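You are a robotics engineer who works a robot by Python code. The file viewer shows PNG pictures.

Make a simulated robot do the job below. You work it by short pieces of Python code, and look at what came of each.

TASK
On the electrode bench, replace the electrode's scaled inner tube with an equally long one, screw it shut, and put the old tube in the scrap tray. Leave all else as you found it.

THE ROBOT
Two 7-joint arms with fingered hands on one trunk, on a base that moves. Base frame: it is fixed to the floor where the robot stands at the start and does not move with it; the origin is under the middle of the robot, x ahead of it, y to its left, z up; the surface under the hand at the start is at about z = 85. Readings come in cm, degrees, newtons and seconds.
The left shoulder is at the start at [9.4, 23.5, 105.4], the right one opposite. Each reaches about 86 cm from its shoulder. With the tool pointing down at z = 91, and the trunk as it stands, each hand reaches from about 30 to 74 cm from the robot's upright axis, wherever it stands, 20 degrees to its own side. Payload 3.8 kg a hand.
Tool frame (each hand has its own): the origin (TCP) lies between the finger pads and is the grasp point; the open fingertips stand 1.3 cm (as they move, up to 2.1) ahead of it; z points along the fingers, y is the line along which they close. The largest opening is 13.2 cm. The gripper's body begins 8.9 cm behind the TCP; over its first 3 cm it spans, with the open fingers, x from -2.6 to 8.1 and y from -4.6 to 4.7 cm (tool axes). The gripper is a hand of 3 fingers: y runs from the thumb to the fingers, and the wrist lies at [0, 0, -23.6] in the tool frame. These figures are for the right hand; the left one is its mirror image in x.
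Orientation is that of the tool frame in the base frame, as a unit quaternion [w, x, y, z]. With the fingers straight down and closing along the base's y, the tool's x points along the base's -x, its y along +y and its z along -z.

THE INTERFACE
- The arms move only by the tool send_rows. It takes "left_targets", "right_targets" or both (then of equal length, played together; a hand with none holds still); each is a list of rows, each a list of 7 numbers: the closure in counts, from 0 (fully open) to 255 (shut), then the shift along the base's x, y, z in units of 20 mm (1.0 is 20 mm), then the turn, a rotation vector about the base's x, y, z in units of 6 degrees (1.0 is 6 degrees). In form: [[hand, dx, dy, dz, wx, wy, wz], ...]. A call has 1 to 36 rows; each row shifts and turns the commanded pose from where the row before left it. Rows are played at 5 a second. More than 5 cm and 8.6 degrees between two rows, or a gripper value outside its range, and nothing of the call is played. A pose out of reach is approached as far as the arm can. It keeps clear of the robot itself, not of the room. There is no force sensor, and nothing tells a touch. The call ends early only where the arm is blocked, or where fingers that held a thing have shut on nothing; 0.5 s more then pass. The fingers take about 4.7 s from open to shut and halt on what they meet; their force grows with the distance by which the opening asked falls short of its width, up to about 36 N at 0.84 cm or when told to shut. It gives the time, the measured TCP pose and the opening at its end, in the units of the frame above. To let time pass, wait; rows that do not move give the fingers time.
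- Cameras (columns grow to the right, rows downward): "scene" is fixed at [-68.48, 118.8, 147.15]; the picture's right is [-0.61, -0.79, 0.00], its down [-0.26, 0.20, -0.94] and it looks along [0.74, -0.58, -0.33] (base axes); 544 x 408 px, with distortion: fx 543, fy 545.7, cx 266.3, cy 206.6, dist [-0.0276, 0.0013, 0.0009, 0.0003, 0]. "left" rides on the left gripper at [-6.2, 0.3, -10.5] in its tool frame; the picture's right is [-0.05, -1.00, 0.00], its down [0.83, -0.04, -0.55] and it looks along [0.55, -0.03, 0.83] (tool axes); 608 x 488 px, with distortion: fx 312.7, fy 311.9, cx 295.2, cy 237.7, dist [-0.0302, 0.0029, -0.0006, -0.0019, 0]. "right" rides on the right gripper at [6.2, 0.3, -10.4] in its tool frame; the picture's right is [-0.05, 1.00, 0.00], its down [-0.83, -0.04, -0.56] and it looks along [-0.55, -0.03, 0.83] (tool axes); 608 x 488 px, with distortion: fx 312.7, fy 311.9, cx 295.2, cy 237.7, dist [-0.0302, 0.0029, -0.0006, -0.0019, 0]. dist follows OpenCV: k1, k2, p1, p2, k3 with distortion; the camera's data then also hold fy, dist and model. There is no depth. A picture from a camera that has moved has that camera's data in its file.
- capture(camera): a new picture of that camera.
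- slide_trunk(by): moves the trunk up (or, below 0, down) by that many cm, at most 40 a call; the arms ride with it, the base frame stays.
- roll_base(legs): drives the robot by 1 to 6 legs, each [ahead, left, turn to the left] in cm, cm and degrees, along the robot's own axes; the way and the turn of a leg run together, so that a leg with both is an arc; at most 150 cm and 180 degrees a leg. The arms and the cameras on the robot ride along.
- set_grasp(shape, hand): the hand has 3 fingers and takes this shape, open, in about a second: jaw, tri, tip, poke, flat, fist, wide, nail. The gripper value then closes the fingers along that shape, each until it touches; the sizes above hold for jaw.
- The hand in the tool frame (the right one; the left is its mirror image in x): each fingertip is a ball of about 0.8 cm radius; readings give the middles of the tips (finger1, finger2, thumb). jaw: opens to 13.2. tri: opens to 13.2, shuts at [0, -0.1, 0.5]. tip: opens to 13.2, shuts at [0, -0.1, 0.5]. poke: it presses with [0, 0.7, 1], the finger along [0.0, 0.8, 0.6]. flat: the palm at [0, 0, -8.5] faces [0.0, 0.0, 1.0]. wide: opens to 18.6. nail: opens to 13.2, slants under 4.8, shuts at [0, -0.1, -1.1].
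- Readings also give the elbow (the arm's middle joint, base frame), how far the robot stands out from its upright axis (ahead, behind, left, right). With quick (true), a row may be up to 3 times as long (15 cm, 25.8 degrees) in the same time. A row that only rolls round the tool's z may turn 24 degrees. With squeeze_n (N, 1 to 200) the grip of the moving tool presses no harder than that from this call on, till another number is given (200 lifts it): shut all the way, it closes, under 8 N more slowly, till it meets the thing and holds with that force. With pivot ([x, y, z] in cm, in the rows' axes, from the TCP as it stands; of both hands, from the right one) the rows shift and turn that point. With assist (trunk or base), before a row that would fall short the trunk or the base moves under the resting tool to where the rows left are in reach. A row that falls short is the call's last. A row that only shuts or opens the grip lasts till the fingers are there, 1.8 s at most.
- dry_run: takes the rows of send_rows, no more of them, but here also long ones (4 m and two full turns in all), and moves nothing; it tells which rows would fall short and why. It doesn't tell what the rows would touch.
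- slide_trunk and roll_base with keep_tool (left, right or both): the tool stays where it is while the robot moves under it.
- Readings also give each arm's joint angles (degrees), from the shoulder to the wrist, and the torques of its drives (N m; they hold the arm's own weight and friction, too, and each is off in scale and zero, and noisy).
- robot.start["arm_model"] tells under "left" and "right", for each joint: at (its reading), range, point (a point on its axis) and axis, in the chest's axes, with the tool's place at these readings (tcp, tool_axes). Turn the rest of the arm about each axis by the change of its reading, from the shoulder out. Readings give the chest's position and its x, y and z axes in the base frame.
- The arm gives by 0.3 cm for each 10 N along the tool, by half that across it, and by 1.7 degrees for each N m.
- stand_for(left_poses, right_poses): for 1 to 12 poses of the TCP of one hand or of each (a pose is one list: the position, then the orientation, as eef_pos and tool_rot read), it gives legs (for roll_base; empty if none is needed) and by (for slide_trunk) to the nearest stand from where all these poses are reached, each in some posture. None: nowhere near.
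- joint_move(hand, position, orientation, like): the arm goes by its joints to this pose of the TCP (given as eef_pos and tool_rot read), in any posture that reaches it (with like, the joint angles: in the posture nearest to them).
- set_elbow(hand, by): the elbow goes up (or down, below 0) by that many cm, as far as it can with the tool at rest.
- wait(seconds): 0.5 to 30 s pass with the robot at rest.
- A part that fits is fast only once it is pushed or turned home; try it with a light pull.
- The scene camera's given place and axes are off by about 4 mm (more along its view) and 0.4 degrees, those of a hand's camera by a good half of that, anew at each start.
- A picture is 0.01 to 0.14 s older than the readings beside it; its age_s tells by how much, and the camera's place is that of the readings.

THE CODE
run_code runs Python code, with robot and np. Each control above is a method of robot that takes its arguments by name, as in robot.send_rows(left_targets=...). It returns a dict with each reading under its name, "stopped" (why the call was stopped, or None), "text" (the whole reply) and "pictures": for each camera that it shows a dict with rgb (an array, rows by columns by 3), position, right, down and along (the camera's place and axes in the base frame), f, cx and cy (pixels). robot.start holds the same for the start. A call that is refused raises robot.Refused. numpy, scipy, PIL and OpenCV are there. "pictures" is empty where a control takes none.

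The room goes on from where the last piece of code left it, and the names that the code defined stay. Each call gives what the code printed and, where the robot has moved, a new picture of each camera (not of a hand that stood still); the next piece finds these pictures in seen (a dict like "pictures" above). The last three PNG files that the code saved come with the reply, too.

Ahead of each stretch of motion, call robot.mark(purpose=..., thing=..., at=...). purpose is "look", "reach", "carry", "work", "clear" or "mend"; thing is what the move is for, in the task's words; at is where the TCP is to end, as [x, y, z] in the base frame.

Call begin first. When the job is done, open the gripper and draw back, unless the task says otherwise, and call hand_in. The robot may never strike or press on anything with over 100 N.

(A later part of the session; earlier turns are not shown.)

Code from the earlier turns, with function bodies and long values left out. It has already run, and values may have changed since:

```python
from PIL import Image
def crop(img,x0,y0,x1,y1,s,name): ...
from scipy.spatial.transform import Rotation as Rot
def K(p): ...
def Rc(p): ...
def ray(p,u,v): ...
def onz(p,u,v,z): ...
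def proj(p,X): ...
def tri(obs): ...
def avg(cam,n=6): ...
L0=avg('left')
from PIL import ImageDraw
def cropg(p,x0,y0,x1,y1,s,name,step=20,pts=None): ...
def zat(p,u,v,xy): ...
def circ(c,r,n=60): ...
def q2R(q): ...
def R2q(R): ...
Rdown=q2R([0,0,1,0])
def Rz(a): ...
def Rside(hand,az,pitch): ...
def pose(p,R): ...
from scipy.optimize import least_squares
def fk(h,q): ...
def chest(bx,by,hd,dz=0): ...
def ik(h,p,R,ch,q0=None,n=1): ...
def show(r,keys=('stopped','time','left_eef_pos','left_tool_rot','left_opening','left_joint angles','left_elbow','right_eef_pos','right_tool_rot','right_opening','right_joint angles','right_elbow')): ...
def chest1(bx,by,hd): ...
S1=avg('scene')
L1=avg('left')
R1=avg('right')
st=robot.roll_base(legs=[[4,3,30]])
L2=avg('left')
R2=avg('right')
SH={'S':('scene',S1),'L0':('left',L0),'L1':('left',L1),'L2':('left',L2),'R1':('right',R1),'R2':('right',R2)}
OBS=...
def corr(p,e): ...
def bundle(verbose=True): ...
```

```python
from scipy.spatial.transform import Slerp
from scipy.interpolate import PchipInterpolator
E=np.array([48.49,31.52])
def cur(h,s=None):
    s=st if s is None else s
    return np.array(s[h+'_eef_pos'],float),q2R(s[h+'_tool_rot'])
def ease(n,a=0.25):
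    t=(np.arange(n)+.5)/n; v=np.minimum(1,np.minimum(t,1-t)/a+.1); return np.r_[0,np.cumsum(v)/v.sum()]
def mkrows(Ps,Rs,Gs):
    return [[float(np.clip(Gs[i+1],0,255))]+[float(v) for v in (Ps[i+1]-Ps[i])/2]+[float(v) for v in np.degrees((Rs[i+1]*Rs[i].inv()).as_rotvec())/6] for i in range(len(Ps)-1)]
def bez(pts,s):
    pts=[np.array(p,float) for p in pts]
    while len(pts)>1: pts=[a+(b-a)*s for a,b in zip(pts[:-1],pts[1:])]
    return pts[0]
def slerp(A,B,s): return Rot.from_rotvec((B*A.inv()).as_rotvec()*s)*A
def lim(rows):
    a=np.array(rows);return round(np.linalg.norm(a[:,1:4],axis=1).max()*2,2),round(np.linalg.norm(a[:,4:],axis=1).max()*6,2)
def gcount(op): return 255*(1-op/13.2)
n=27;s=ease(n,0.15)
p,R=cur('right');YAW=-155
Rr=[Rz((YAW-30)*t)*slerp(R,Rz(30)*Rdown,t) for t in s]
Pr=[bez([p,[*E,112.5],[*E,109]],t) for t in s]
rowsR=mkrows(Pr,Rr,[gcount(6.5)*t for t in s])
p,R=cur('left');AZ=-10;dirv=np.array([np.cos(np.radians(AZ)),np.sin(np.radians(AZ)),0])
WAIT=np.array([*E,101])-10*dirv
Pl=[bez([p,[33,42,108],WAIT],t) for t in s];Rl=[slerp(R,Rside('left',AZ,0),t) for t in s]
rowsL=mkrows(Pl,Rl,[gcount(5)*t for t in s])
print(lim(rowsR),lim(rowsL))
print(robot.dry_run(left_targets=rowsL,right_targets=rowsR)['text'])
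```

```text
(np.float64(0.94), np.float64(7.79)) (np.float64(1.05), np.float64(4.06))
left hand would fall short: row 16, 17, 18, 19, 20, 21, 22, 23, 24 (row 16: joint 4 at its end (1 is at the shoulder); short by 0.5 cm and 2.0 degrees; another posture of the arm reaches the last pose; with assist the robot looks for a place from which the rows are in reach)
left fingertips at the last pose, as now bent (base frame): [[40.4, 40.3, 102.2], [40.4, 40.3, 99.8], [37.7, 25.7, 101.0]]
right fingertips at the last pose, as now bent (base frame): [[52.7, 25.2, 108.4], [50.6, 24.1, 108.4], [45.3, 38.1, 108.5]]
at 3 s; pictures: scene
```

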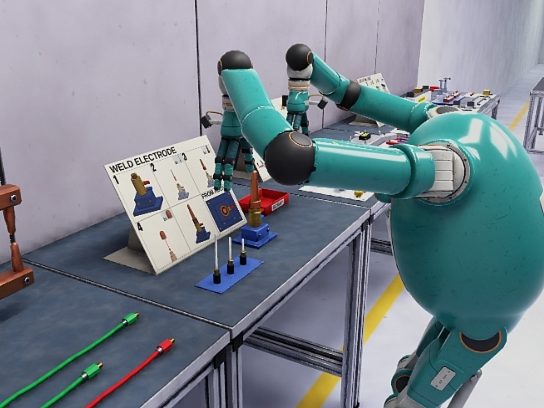

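```python
TUB={'t1':np.array([32.27,55.19,98.4]),'t2':np.array([34.53,49.65,95.3]),'t3':np.array([36.82,44.09,92.5])}
def handpts(h,p,R,op=13.2):
    sx=1 if h=='right' else -1;pts=[]
    for z in np.linspace(1.3,-9,8):
        w=max(op/2+2.5,0)*(z+9)/10.3+5*(1.3-z)/10.3
        for x in (-2.6,0,2.6):
            for y in (-w,-w+2,w-2,w): pts.append([x,y,z])
    for z in np.linspace(-9,-14,4):
        for x in (-3,0,4,8.1):
            for y in (-4.7,0,4.7): pts.append([sx*x,y if x<5 else y*.6,z])
    for z in np.linspace(-14,-28,6):
        for a in np.linspace(0,6.28,8,endpoint=False): pts.append([4.7*np.cos(a),4.7*np.sin(a),z])
    return p+R.apply(pts)
def clr(h,Ps,Rs,Gs,obs):
    out={}
    for k,T in obs.items():
        m=1e9
        for p,R,g in zip(Ps,Rs,Gs):
            q=handpts(h,p,R,13.2*(1-g/255));d=q-T;d[:,2]=np.maximum(d[:,2],0);m=min(m,np.linalg.norm(d,axis=1).min())
        out[k]=round(float(m),1)
    return out
p,R=cur('left');AZ=-15;dirv=np.array([np.cos(np.radians(AZ)),np.sin(np.radians(AZ)),0])
WAIT=np.array([*E,101])-10*dirv
Pl=[bez([p,[36,51,111],[40,44,103],WAIT],t) for t in s];Rl=[slerp(R,Rside('left',AZ,0),t) for t in s];Gl=[gcount(5)*t for t in s]
rowsL=mkrows(Pl,Rl,Gl)
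print(lim(rowsL),clr('left',Pl,Rl,Gl,dict(TUB,E=np.array([*E,106.2]))))
from scipy.spatial.distance import cdist
print(min(cdist(handpts('left',Pl[i],Rl[i],13.2-8.2*s[i]),handpts('right',Pr[i],Rr[i],13.2-6.7*s[i])).min() for i in range(n+1)))
print(robot.dry_run(left_targets=rowsL,right_targets=rowsR)['text'])
```

```text
(np.float64(1.23), np.float64(4.13)) {'t1': 5.9, 't2': 6.6, 't3': 6.9, 'E': 8.6}
3.6373369099749864
every row is in reach
left fingertips at the last pose, as now bent (base frame): [[41.2, 41.0, 102.2], [41.2, 41.0, 99.8], [37.3, 26.6, 101.0]]
right fingertips at the last pose, as now bent (base frame): [[52.7, 25.2, 108.4], [50.6, 24.1, 108.4], [45.3, 38.1, 108.5]]
at 3 s; pictures: scene
```

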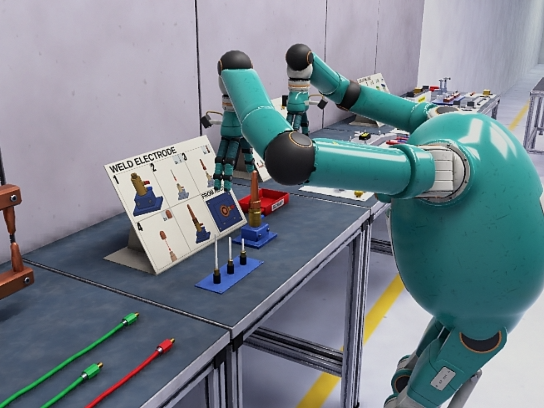

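```python
WAIT=np.array([*E,101])-11*dirv
Pl=[bez([p,[34.5,52,110],[38.5,45,102.5],WAIT],t) for t in s]
rowsL=mkrows(Pl,Rl,Gl)
print(clr('left',Pl,Rl,Gl,dict(TUB,E=np.array([*E,106.2]))),min(cdist(handpts('left',Pl[i],Rl[i],13.2-8.2*s[i]),handpts('right',Pr[i],Rr[i],13.2-6.7*s[i])).min() for i in range(n+1)))
t=robot.dry_run(left_targets=rowsL,right_targets=rowsR)['text'];print(t)
if t.startswith('every row'):
    robot.mark(purpose='reach',thing='electrode',at=[48.5,31.5,99.3])
    st=robot.send_rows(left_targets=rowsL,right_targets=rowsR);print(st['text'])
    CMD={'left':[Pl[-1],Rl[-1],Gl[-1]],'right':[Pr[-1],Rr[-1],gcount(6.5)]}
```

```text
{'t1': 4.8, 't2': 5.6, 't3': 6.6, 'E': 9.8} 4.8260716994244
every row is in reach
left fingertips at the last pose, as now bent (base frame): [[40.2, 41.2, 102.2], [40.2, 41.2, 99.8], [36.3, 26.9, 101.0]]
right fingertips at the last pose, as now bent (base frame): [[52.7, 25.2, 108.4], [50.6, 24.1, 108.4], [45.3, 38.1, 108.5]]
time: 9.3
left_eef_pos: [37.83, 34.28, 101.15]
left_tool_rot: [0.702, 0.094, 0.7, -0.092]
left_opening: 4.99
left_shape: jaw
left_fingertips: [[-1.24, 3.29, 0.49], [1.22, 3.32, 0.51], [0.0, -3.39, 0.47]]
left_joint angles: [20.5, 52.5, -23.1, 135.9, -162.8, 19.1, -57.3]
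left_joint torques: [5.98, 6.79, 4.39, 3.42, -0.24, -0.81, 0.05]
left_elbow: [-12.34, 50.99, 94.59]
right_eef_pos: [48.6, 31.37, 108.87]
right_tool_rot: [0.001, 0.976, 0.216, 0.0]
right_opening: 6.58
right_shape: jaw
right_fingertips: [[1.16, 4.12, 0.54], [-1.23, 4.19, 0.48], [0.05, -4.19, 0.41]]
right_joint angles: [125.8, 31.6, -86.4, 63.6, 114.3, -93.0, 153.2]
right_joint torques: [18.03, 7.24, 5.32, -3.11, 0.16, -0.07, -0.14]
right_elbow: [44.79, 1.93, 129.9]
left joints allow a turn about the tool's z of: [110.0, -230.0]
right joints allow a turn about the tool's z of: [20.0, -320.0]
trunk travel left (down, up): [-45.0, 3.1]
robot x, y, heading: [3.01, 4.16, 30.1]
stands out: [61.9, 28.0, 55.9, 30.8]
chest position: [3.75, 4.45, 115.49]
chest axes: [[0.8366, 0.4827, -0.259], [-0.4998, 0.8661, 0.0], [0.2244, 0.1295, 0.9659]]
at 9 s; pictures: scene, right, left
```

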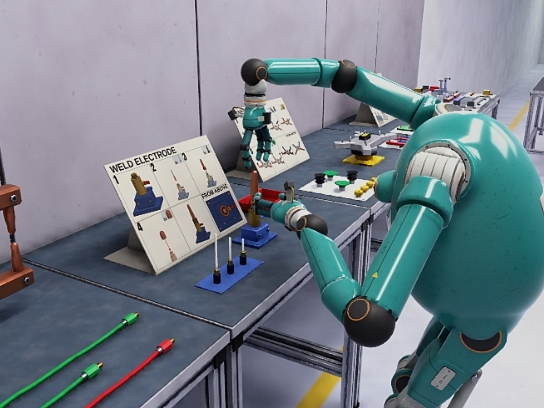

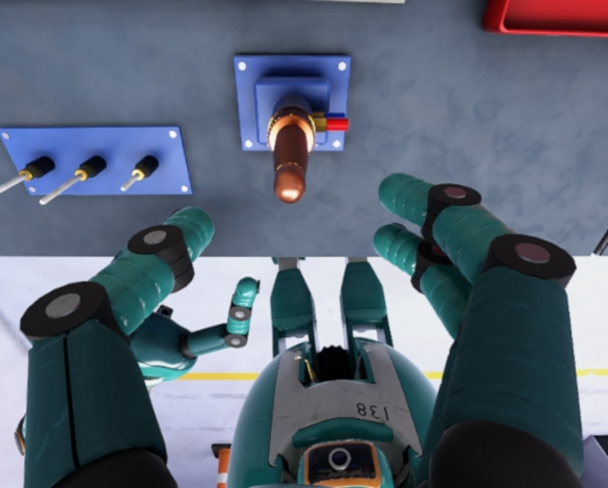

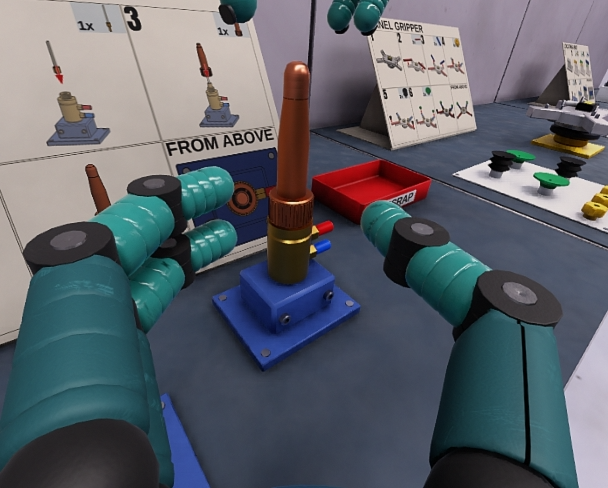

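```python
L3=avg('left');R3=avg('right');ST3=st
cropg(L3,200,170,370,380,6,'a.png',10)
cropg(L3,250,50,340,250,6,'b.png',10)
cropg(R3,0,45,360,215,4,'c.png',10)
```

```text
at 9 s; pictures: a.png, b.png, c.png
```

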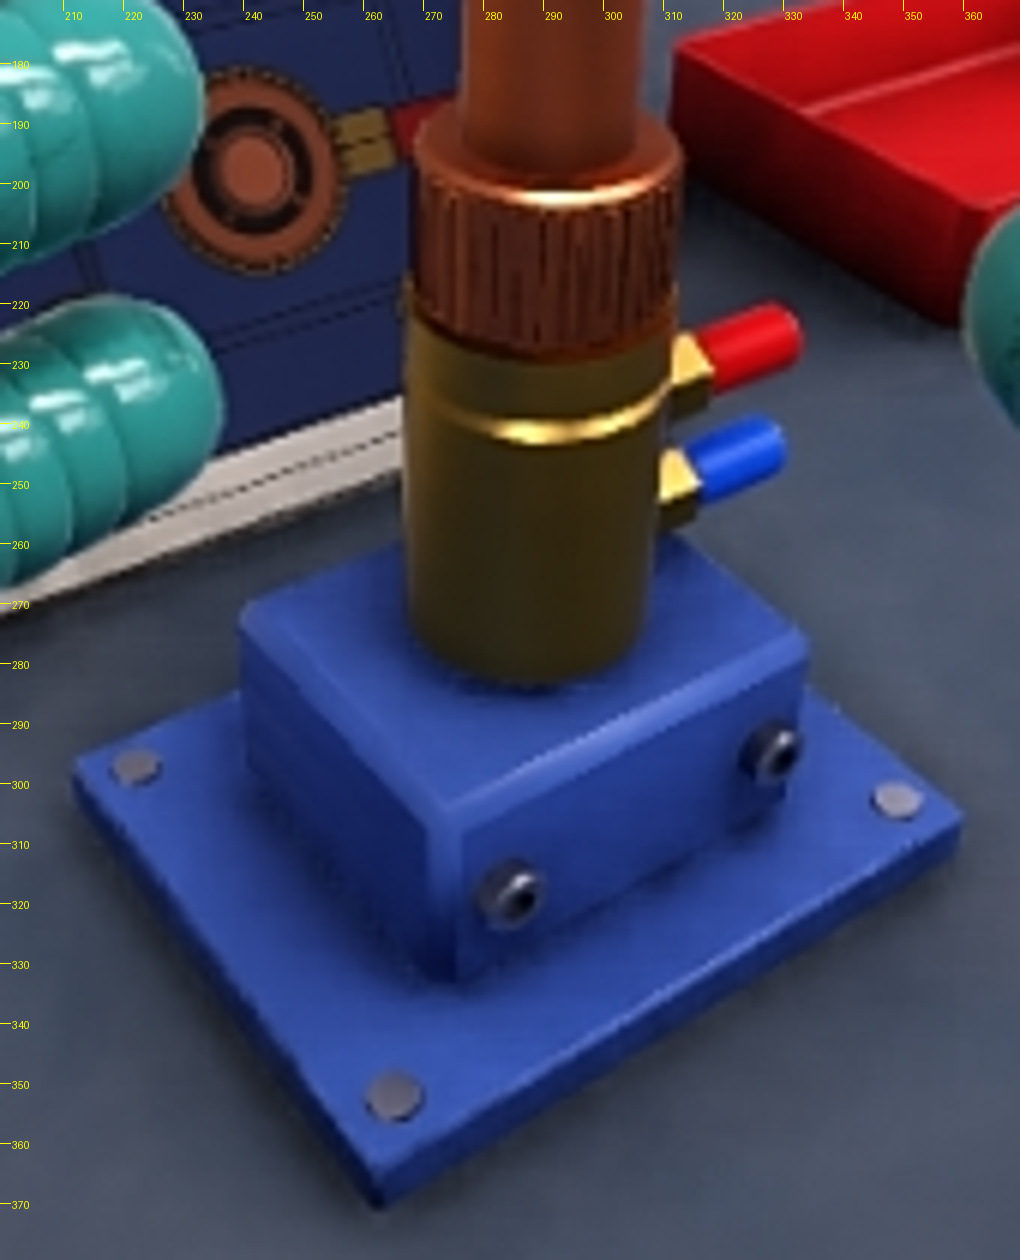

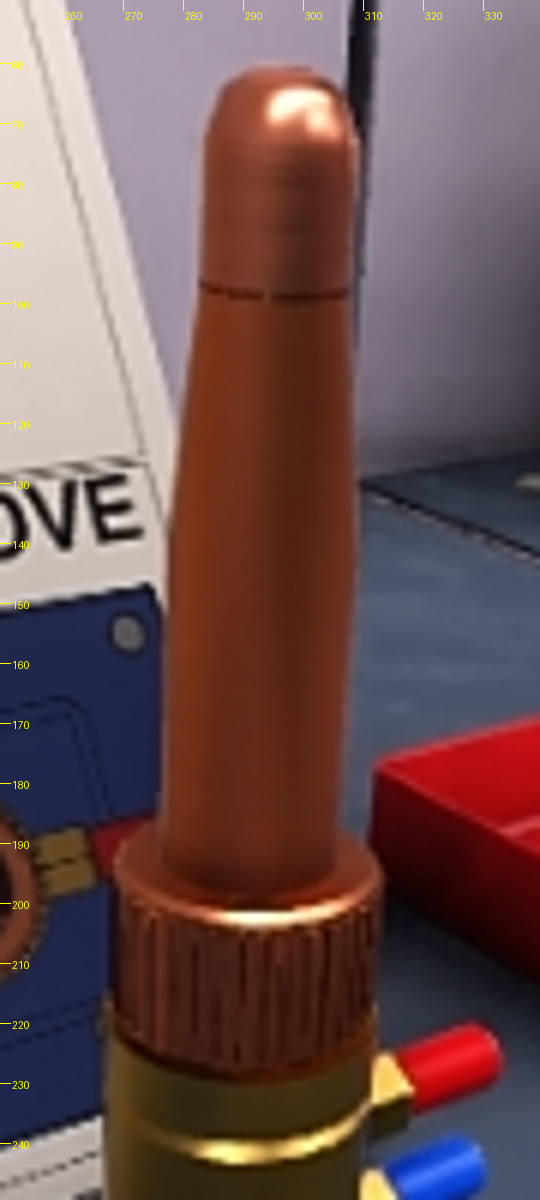

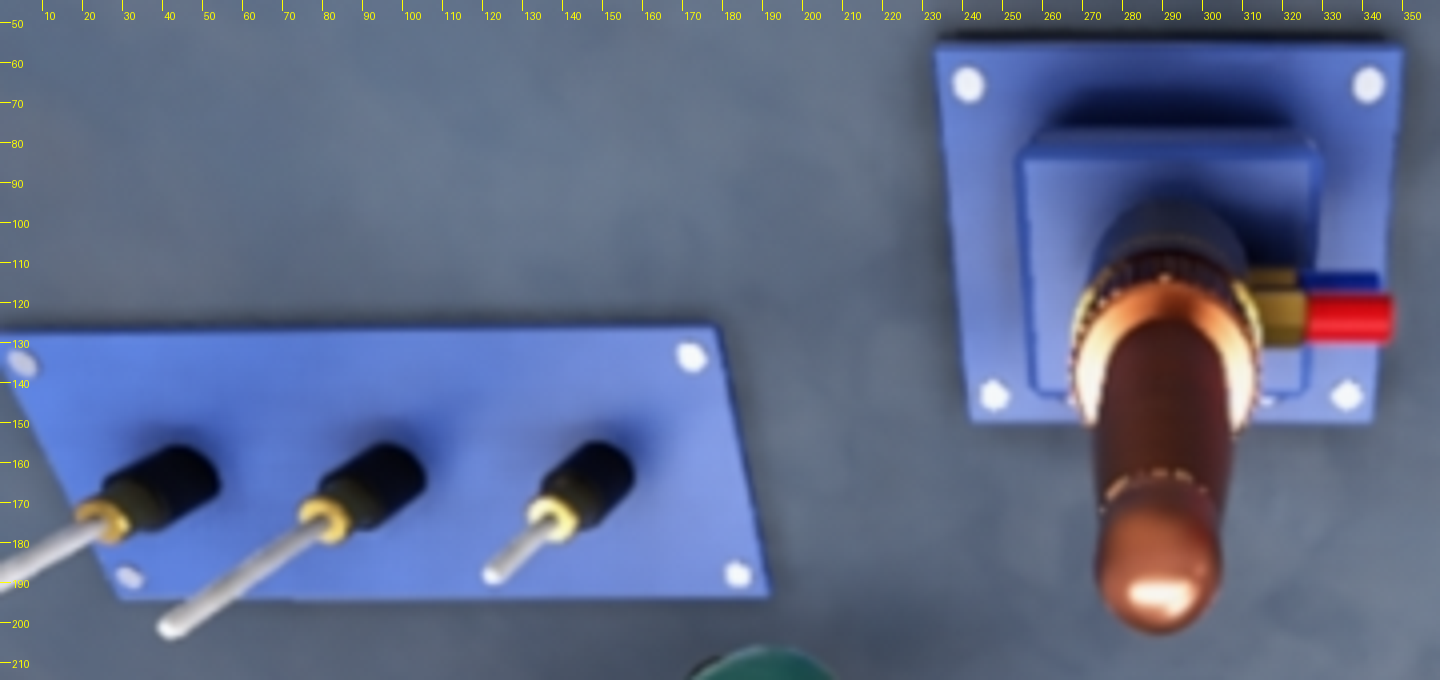

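```python
SH['L3']=('left',L3);SH['R3']=('right',R3)
OBS+=[('s1','L3',222,297.3),('s4','L3',265.2,352),('s2','L3',349,302.8),('cap','L3',296.3,72.8),('nut','L3',290.9,192.6),
('s1','R3',241.6,65.6),('s3','R3',341.6,65.6),('s4','R3',248,143.3),('s2','R3',336.1,143.3),('cap','R3',289.2,187),('nut','R3',290.6,138),
('r1','R3',184,188),('r2','R3',172.3,133.7),('r3','R3',31.8,188.8),('t3','R3',122.8,188),('b3','R3',137.6,174.3),('t2','R3',42,201.3),('b2','R3',80.5,174.6),('b1','R3',25.2,175)]
CE,SE,X=bundle()
E=X['nut'][:2].copy()
L3c=corr(L3,CE['left']+SE['L3'])
dv=(E-L3c['position'][:2]);dv/=np.linalg.norm(dv)
print('nut bottom',zat(L3c,289.5,229.5,E-1.55*dv),'taper start',zat(L3c,293.5,141,E),'cap seam',zat(L3c,295,99,E-0.8*dv),'top',zat(L3c,296.8,60.3,E))
```

```text
cost 22.6173899382557 102
scene [-0.08  0.27 -0.17 -0.15  0.12  0.06]
left [-0.11 -0.12  0.15 -0.02  0.22 -0.02]
right [-0.08 -0.06 -0.3   0.08  0.02 -0.2 ]
S [-0.    0.   -0.   -0.02  0.01  0.01]
L0 [ 0.03 -0.02 -0.    0.1   0.04  0.01]
L1 [-0.04  0.02  0.02 -0.08 -0.01 -0.04]
L2 [ 0.01 -0.   -0.02 -0.04  0.06  0.02]
R1 [-0.   -0.02 -0.    0.09 -0.02 -0.06]
R2 [-0.01 -0.    0.02  0.02 -0.04  0.11]
L3 [-0.01 -0.    0.    0.01 -0.   -0.  ]
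R3 [ 0.01  0.02 -0.02 -0.07  0.07 -0.13]
b1 [32.29 55.32 88.8 ]
b2 [34.57 49.76 88.85]
b3 [36.86 44.19 88.87]
cap [ 48.51  31.59 105.25]
nut [48.54 31.61 97.15]
r1 [35.1  40.02 85.42]
r2 [41.03 42.44 85.42]
r3 [28.14 57.07 85.42]
s1 [50.14 37.38 86.04]
s2 [46.84 25.85 86.04]
s3 [53.72 28.65 86.05]
s4 [43.29 34.57 86.04]
t1 [32.27 55.31 98.25]
t2 [34.56 49.75 94.95]
t3 [36.85 44.18 92.3 ]
nut bottom [47.03 31.99 94.89] taper start [ 48.52  31.57 101.05] cap seam [ 47.76  31.81 103.86] top [ 48.53  31.59 105.9 ]
at 9 s; pictures: none, as the robot has not moved
```

```python
E=np.array([48.53,31.60])
def brief(h,s=None):
    s=st if s is None else s
    p,R=cur(h,s);M=R.as_matrix()
    print(h,'t',s['time'],'stop',s['stopped'],'p',p,'z',M[:,2].round(3).tolist(),'op',s[h+'_opening'],'tips',np.array(s[h+'_fingertips']).tolist())
    print('   q',np.array(s[h+'_joint angles']),'tq',np.array(s[h+'_joint torques']))
def send(h,rows,**kw):
    global st
    st=robot.send_rows(**{h+'_targets':rows},**kw)
    if st['stopped']: print('STOPPED',st['stopped'])
    return st
def move(h,P,R,g0,g1,n,via=(),**kw):
    p,R0=cur(h);s=ease(n,0.3) if n>2 else np.linspace(0,1,n+1)
    rows=mkrows([bez([p,*via,P],t) for t in s],[slerp(R0,R,t) for t in s],[g0+(g1-g0)*t for t in s])
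    return send(h,rows,**kw)
Rg=Rz(YAW)*Rdown
move('right',np.array([*E,99.3])-Rg.apply([0,0.16,0]),Rg,gcount(6.5),gcount(3.2),9);brief('right')
L4=avg('left',3);R4=avg('right',3)
cropg(L4,200,50,390,260,5,'a.png',10)
cropg(R4,180,120,420,400,4,'b.png',10)
```

```text
right t 11.6 stop None p [48.38 31.7  99.36] z [0.0, -0.002, -1.0] op 2.99 tips [[1.21, 2.34, 0.42], [-1.15, 2.29, 0.57], [-0.01, -2.41, 0.32]]
   q [118.3  30.6 -89.7  69.6 109.6 -83.5 156.5] tq [19.15  7.07  5.91 -2.55  0.12  0.03 -0.19]
at 12 s; pictures: scene, right, a.png, b.png
```

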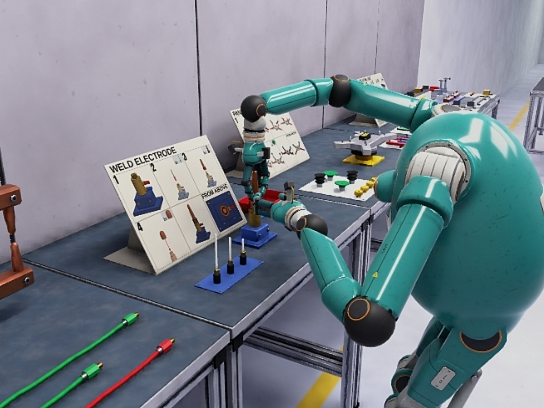

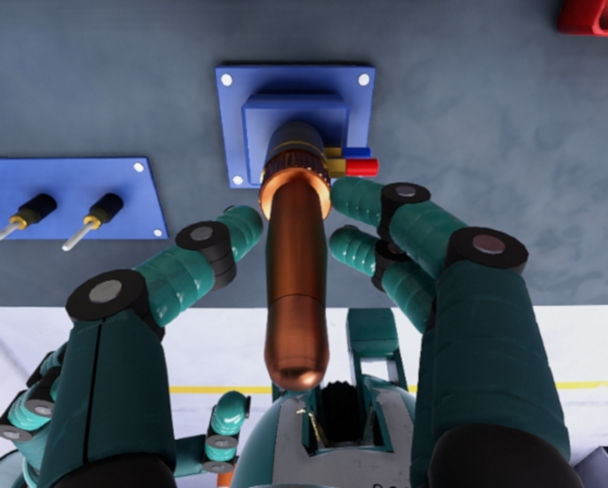

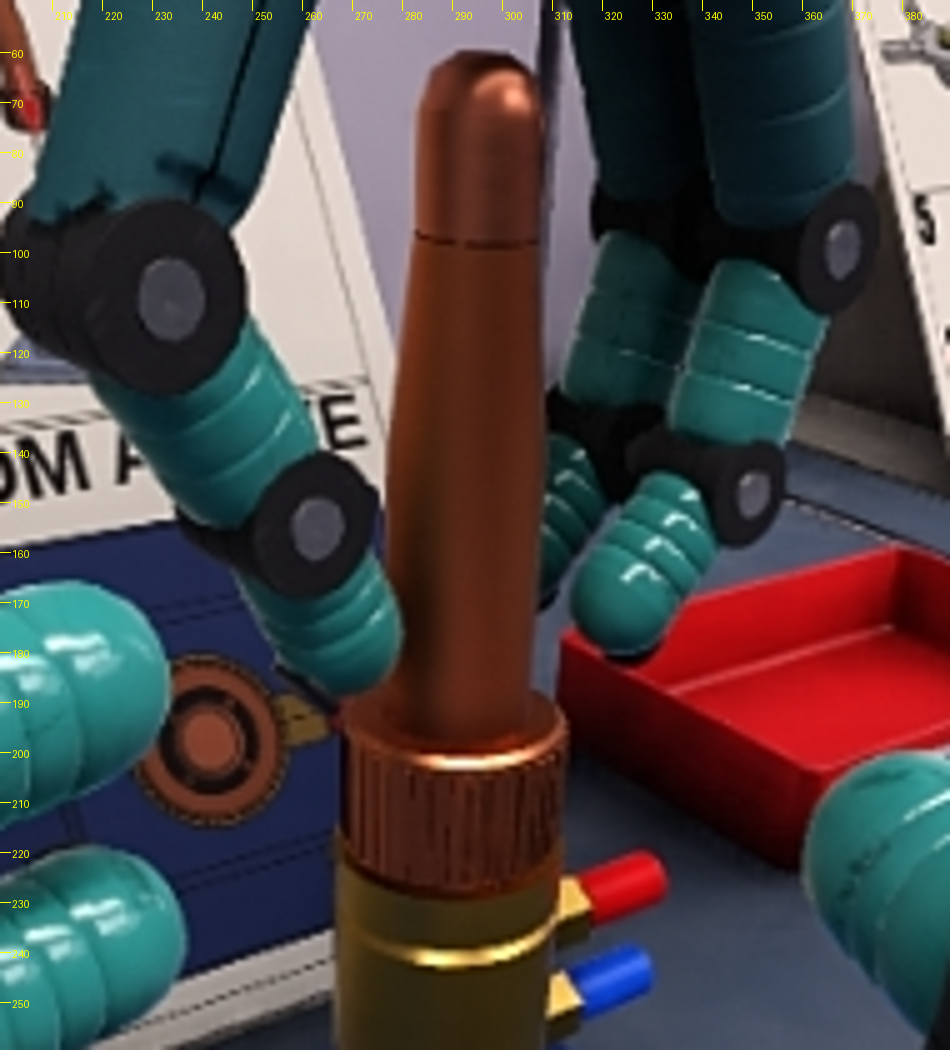

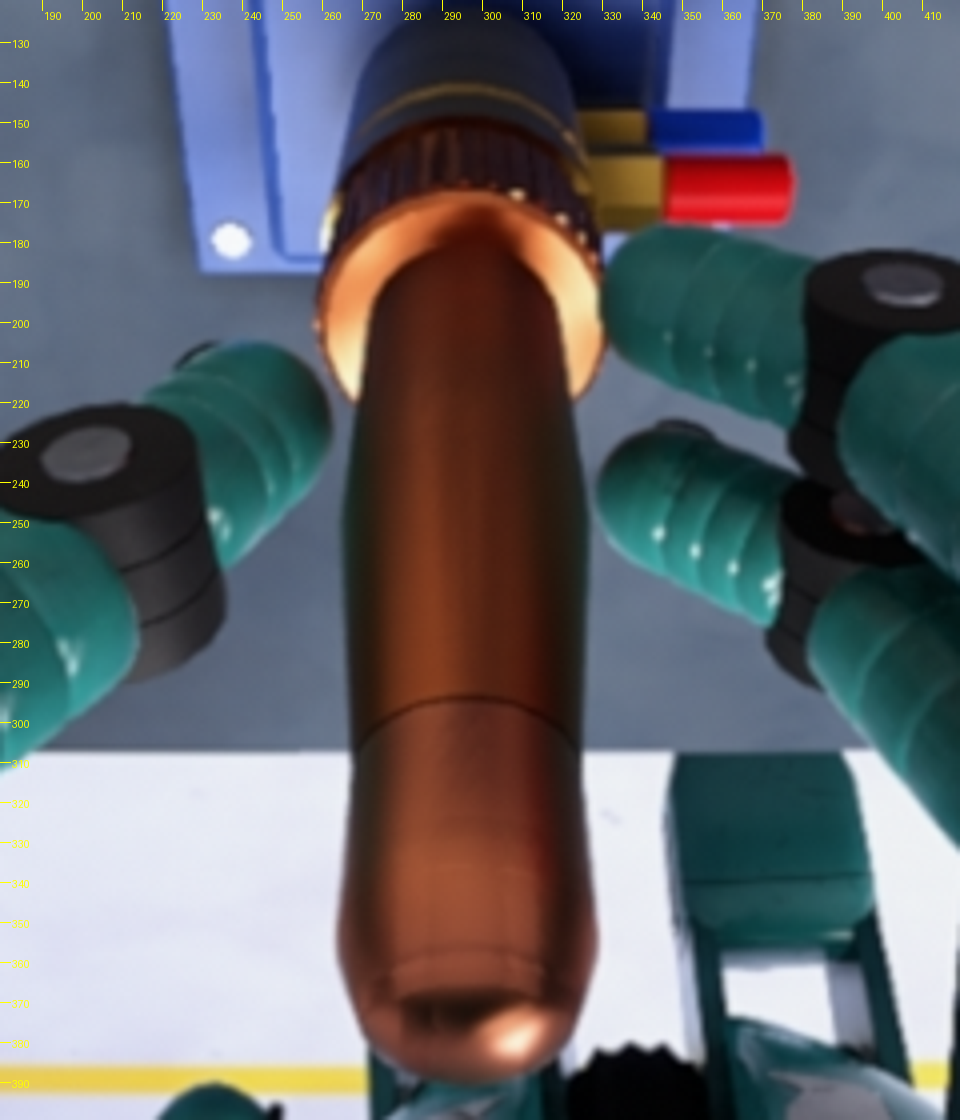

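```python
p,R=cur('right');print('axis in tool',R.inv().apply(np.array([*E,p[2]])-p))
R4c=corr(R4,CE['right']);print(onz(R4c,296.2,355,105.25),onz(R4c,294.8,199,97.15))
send('right',[[255,0,0,0,0,0,0]]*2);brief('right')
L5=avg('left',4);R5=avg('right',4);ST5=st
p,R=cur('right');print('axis in tool',R.inv().apply(np.array([*E,p[2]])-p))
def ccen(T):
    T=np.array(T)[:,:2];A=2*(T[1:]-T[0]);b=(T[1:]**2).sum(1)-(T[0]**2).sum();c=np.linalg.solve(A,b);return c,np.linalg.norm(T[0]-c)
print(ccen(st['right_fingertips']))
cropg(L5,200,50,390,260,5,'a.png',10)
cropg(R5,180,120,420,400,4,'b.png',10)
```

```text
axis in tool [0.09 0.15 0.  ]
[ 48.12  31.53 105.25] [48.31 31.66 97.15]
right t 13.9 stop None p [48.48 31.73 99.38] z [0.001, -0.006, -1.0] op 1.45 tips [[1.19, 1.2, 0.49], [-1.26, 1.12, 0.37], [0.03, -1.56, 0.35]]
   q [118.3  30.5 -89.8  69.4 109.6 -83.6 156.5] tq [21.42  7.62  7.24 -3.32  0.06 -0.2  -0.26]
axis in tool [-0.01  0.14  0.  ]
(array([0.  , 0.08]), np.float64(1.6364812570415612))
at 14 s; pictures: scene, right, a.png, b.png
```

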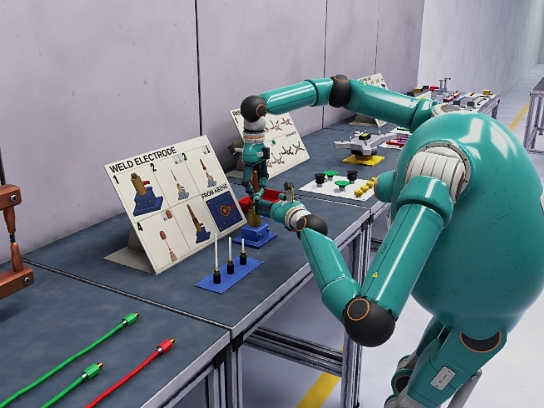

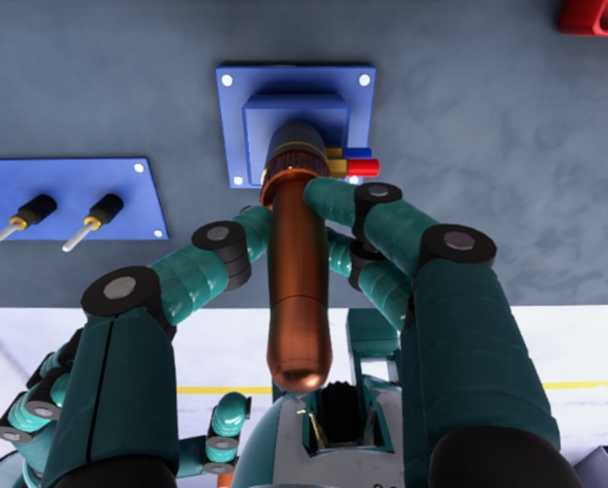

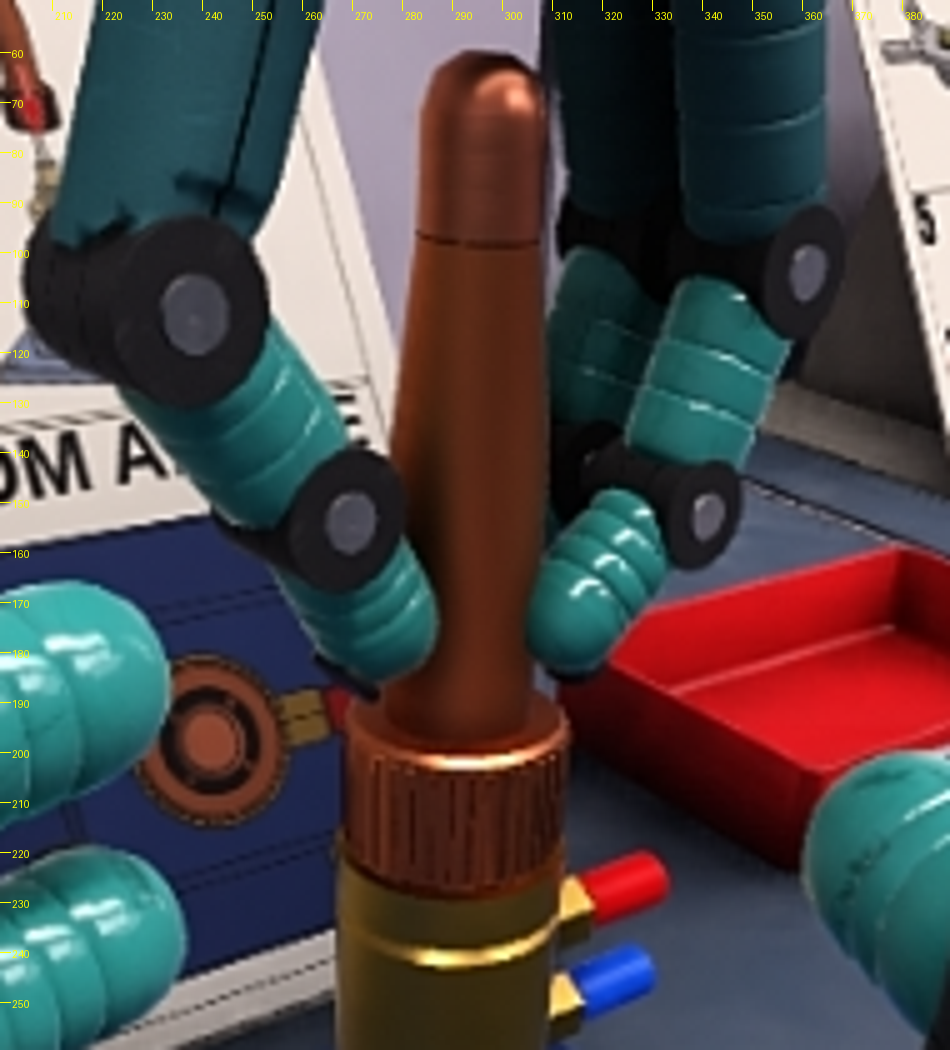

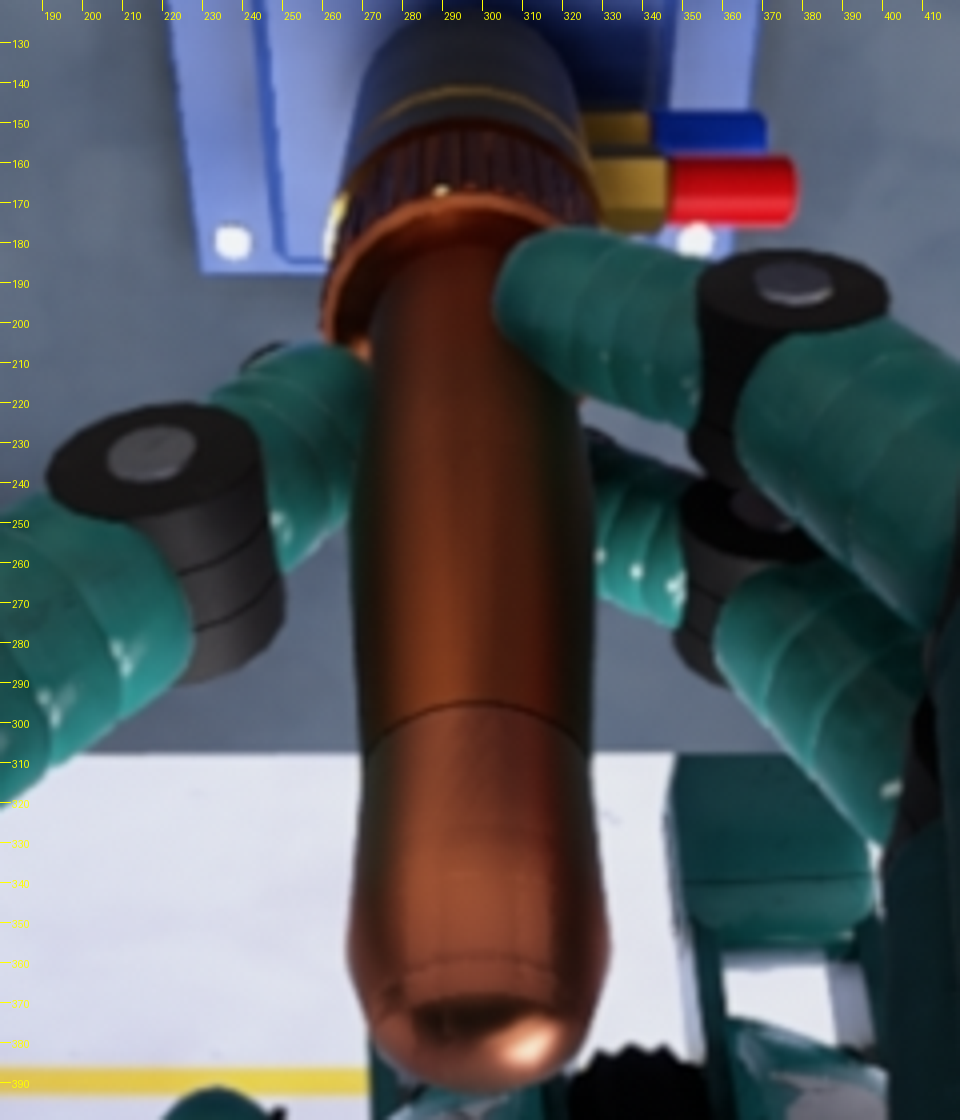

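```python
OFF=np.array([0,0.1,0])
def screw(deg,dz,step=8.5,g=255):
    global YAW
    n=int(np.ceil(abs(deg)/step));s=np.linspace(0,1,n+1)
    Rs=[Rz(YAW+deg*t)*Rdown for t in s];Ps=[np.array([0,0,dz*t])-R.apply(OFF) for t,R in zip(s,Rs)]
    send('right',mkrows(Ps,Rs,[g]*(n+1)),**({'quick':True} if step>8.6 else {}));YAW+=deg
    p,R=cur('right');e=np.degrees((R*(Rz(YAW)*Rdown).inv()).as_rotvec())
    brief('right');print('   YAW',YAW,'err',e,'axis',p+R.apply(OFF),'cc',ccen(st['right_fingertips']))
def side(ps,box,s,name):
    x0,y0,x1,y1=box
    ims=[np.array(Image.fromarray(p['rgb'][y0:y1,x0:x1]).resize((int((x1-x0)*s),int((y1-y0)*s)),Image.BICUBIC)) for p in ps]
    im=Image.fromarray(np.hstack(ims));d=ImageDraw.Draw(im)
    for k in range(len(ps)):
        ox=k*ims[0].shape[1]
        for y in range((y0//10+1)*10,y1,10):
            Y=(y-y0+.5)*s;d.line([ox,Y,ox+10,Y],fill=(255,255,0));d.text((ox+12,Y-4),str(y),fill=(255,255,0))
        for x in range((x0//10+1)*10,x1,10):
            Xx=ox+(x-x0+.5)*s;d.line([Xx,0,Xx,10],fill=(255,255,0));d.text((Xx+2,10),str(x),fill=(255,255,0))
    im.save(name)
robot.mark(purpose='work',thing='electrode',at=[48.5,31.6,99.5])
screw(68,0.03)
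L6=avg('left',4);R6=avg('right',4)
side([L5,L6],(250,150,335,260),8,'a.png');side([R5,R6],(250,130,340,220),8,'b.png')
```

```text
right t 15.9 stop None p [48.24 31.6  99.42] z [0.004, -0.001, -1.0] op 1.44 tips [[1.19, 1.2, 0.49], [-1.26, 1.12, 0.37], [0.03, -1.56, 0.35]]
   q [115.8  30.9 -84.8  70.6 105.2 -86.3  90. ] tq [21.93  7.72  8.03 -2.91 -0.28  0.11 -0.25]
   YAW -87 err [-0.07 -0.25  0.08] axis [48.34 31.61 99.42] cc (array([0.  , 0.08]), np.float64(1.6364812570415612))
at 16 s; pictures: scene, right, left, a.png, b.png
```

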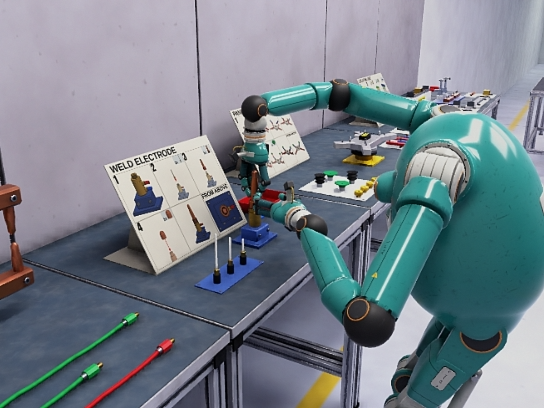

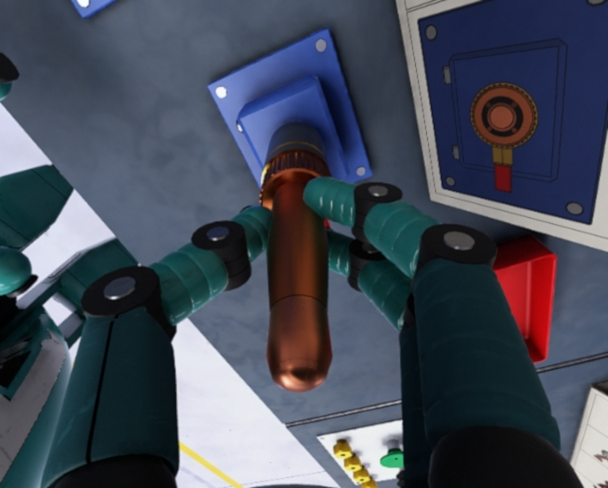

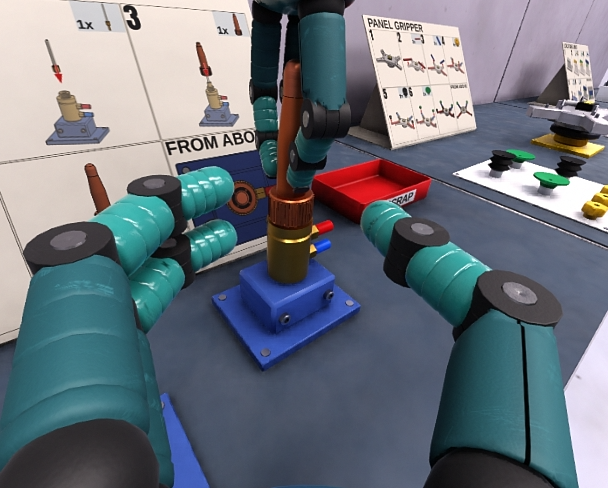

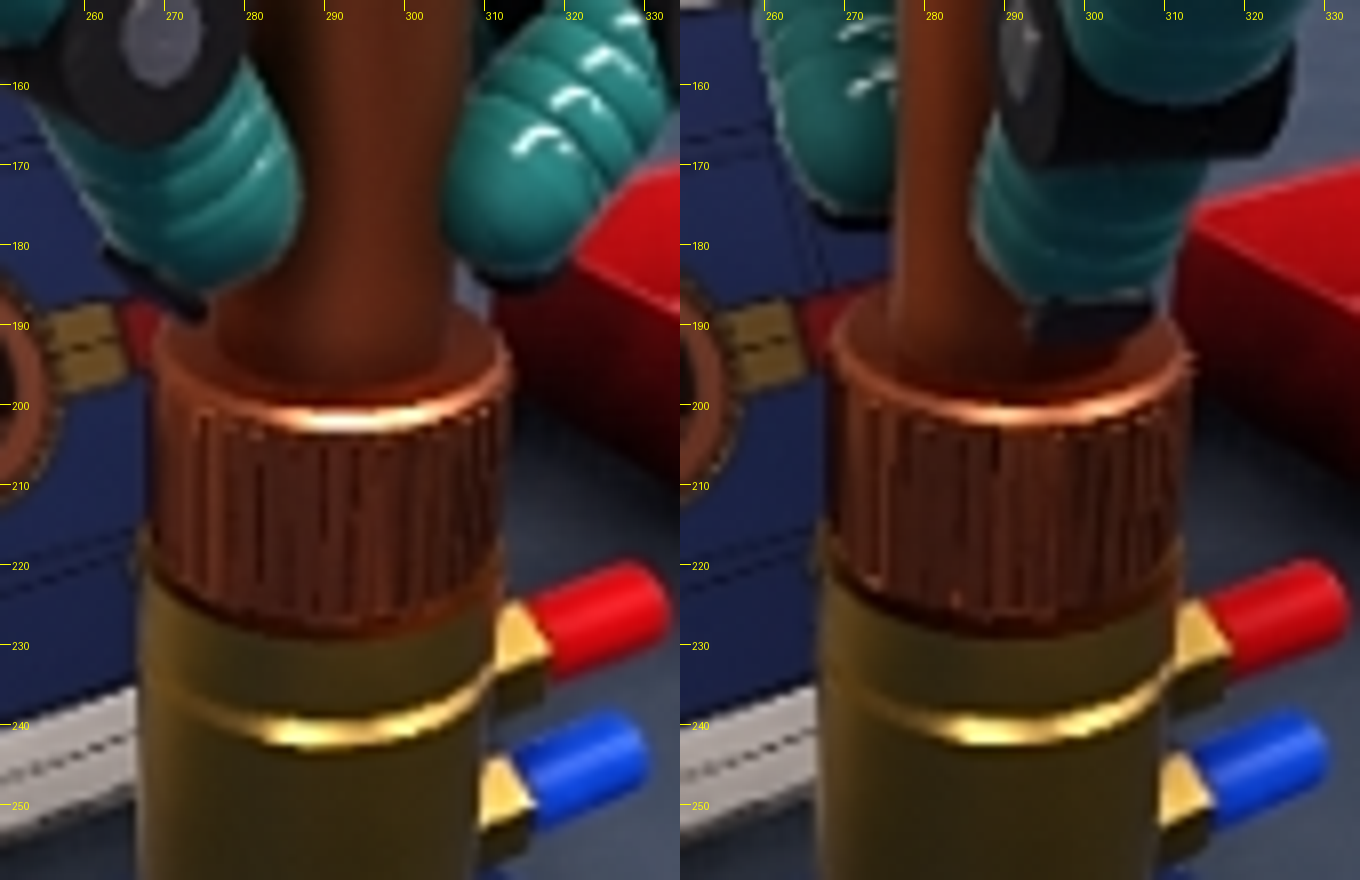

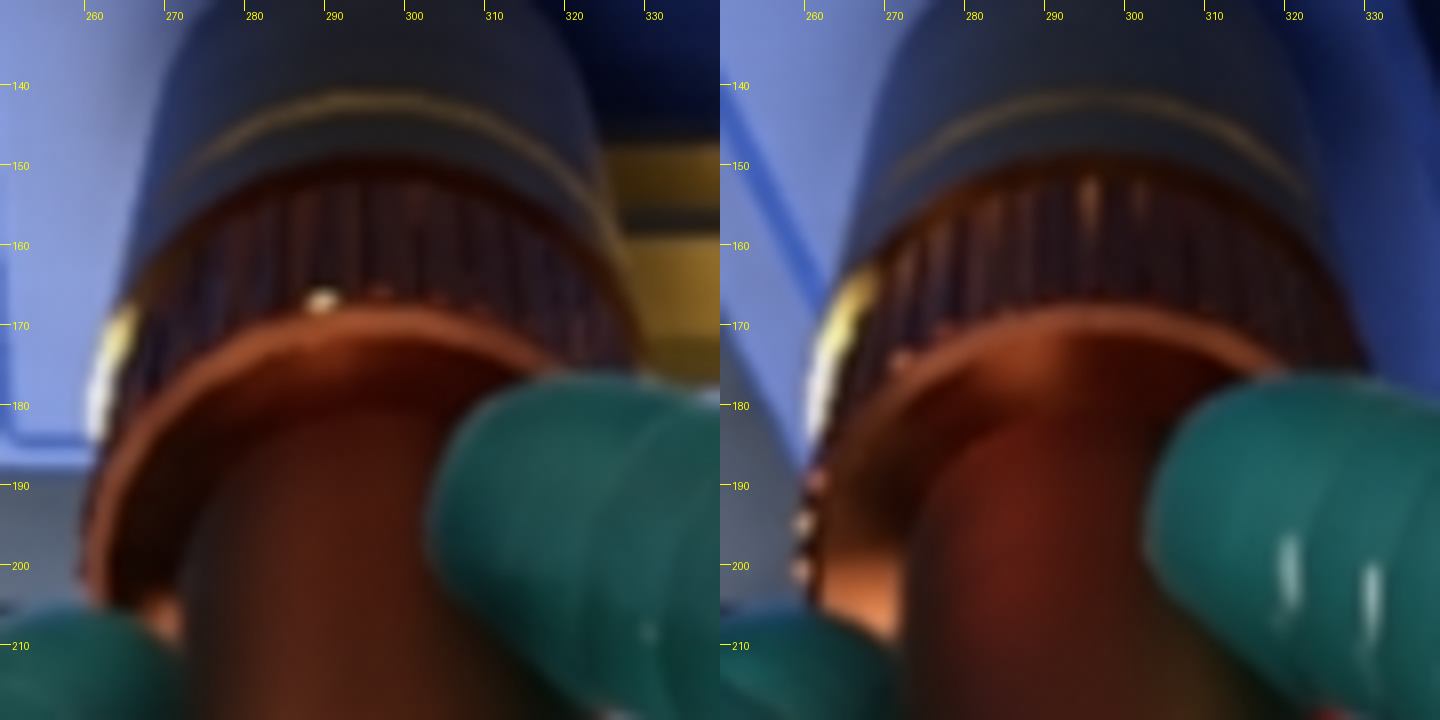

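```python
screw(252,0.19,step=15)
L7=avg('left',4);R7=avg('right',4)
side([L5,L7],(250,150,335,260),8,'a.png');side([R5,R7],(250,130,340,400),4,'b.png')
```

```text
right t 19.6 stop None p [48.57 31.77 99.43] z [0.0, -0.0, -1.0] op 1.44 tips [[1.21, 1.19, 0.45], [-1.26, 1.12, 0.37], [0.03, -1.56, 0.35]]
   q [ 109.    29.2  -72.3   69.6   95.2  -94.2 -161.3] tq [20.2   6.99  7.15 -1.67 -0.23 -0.06 -0.23]
   YAW 165 err [-0.   -0.    0.18] axis [48.54 31.67 99.43] cc (array([0.01, 0.08]), np.float64(1.6388581114011465))
at 20 s; pictures: scene, right, left, a.png, b.png
```

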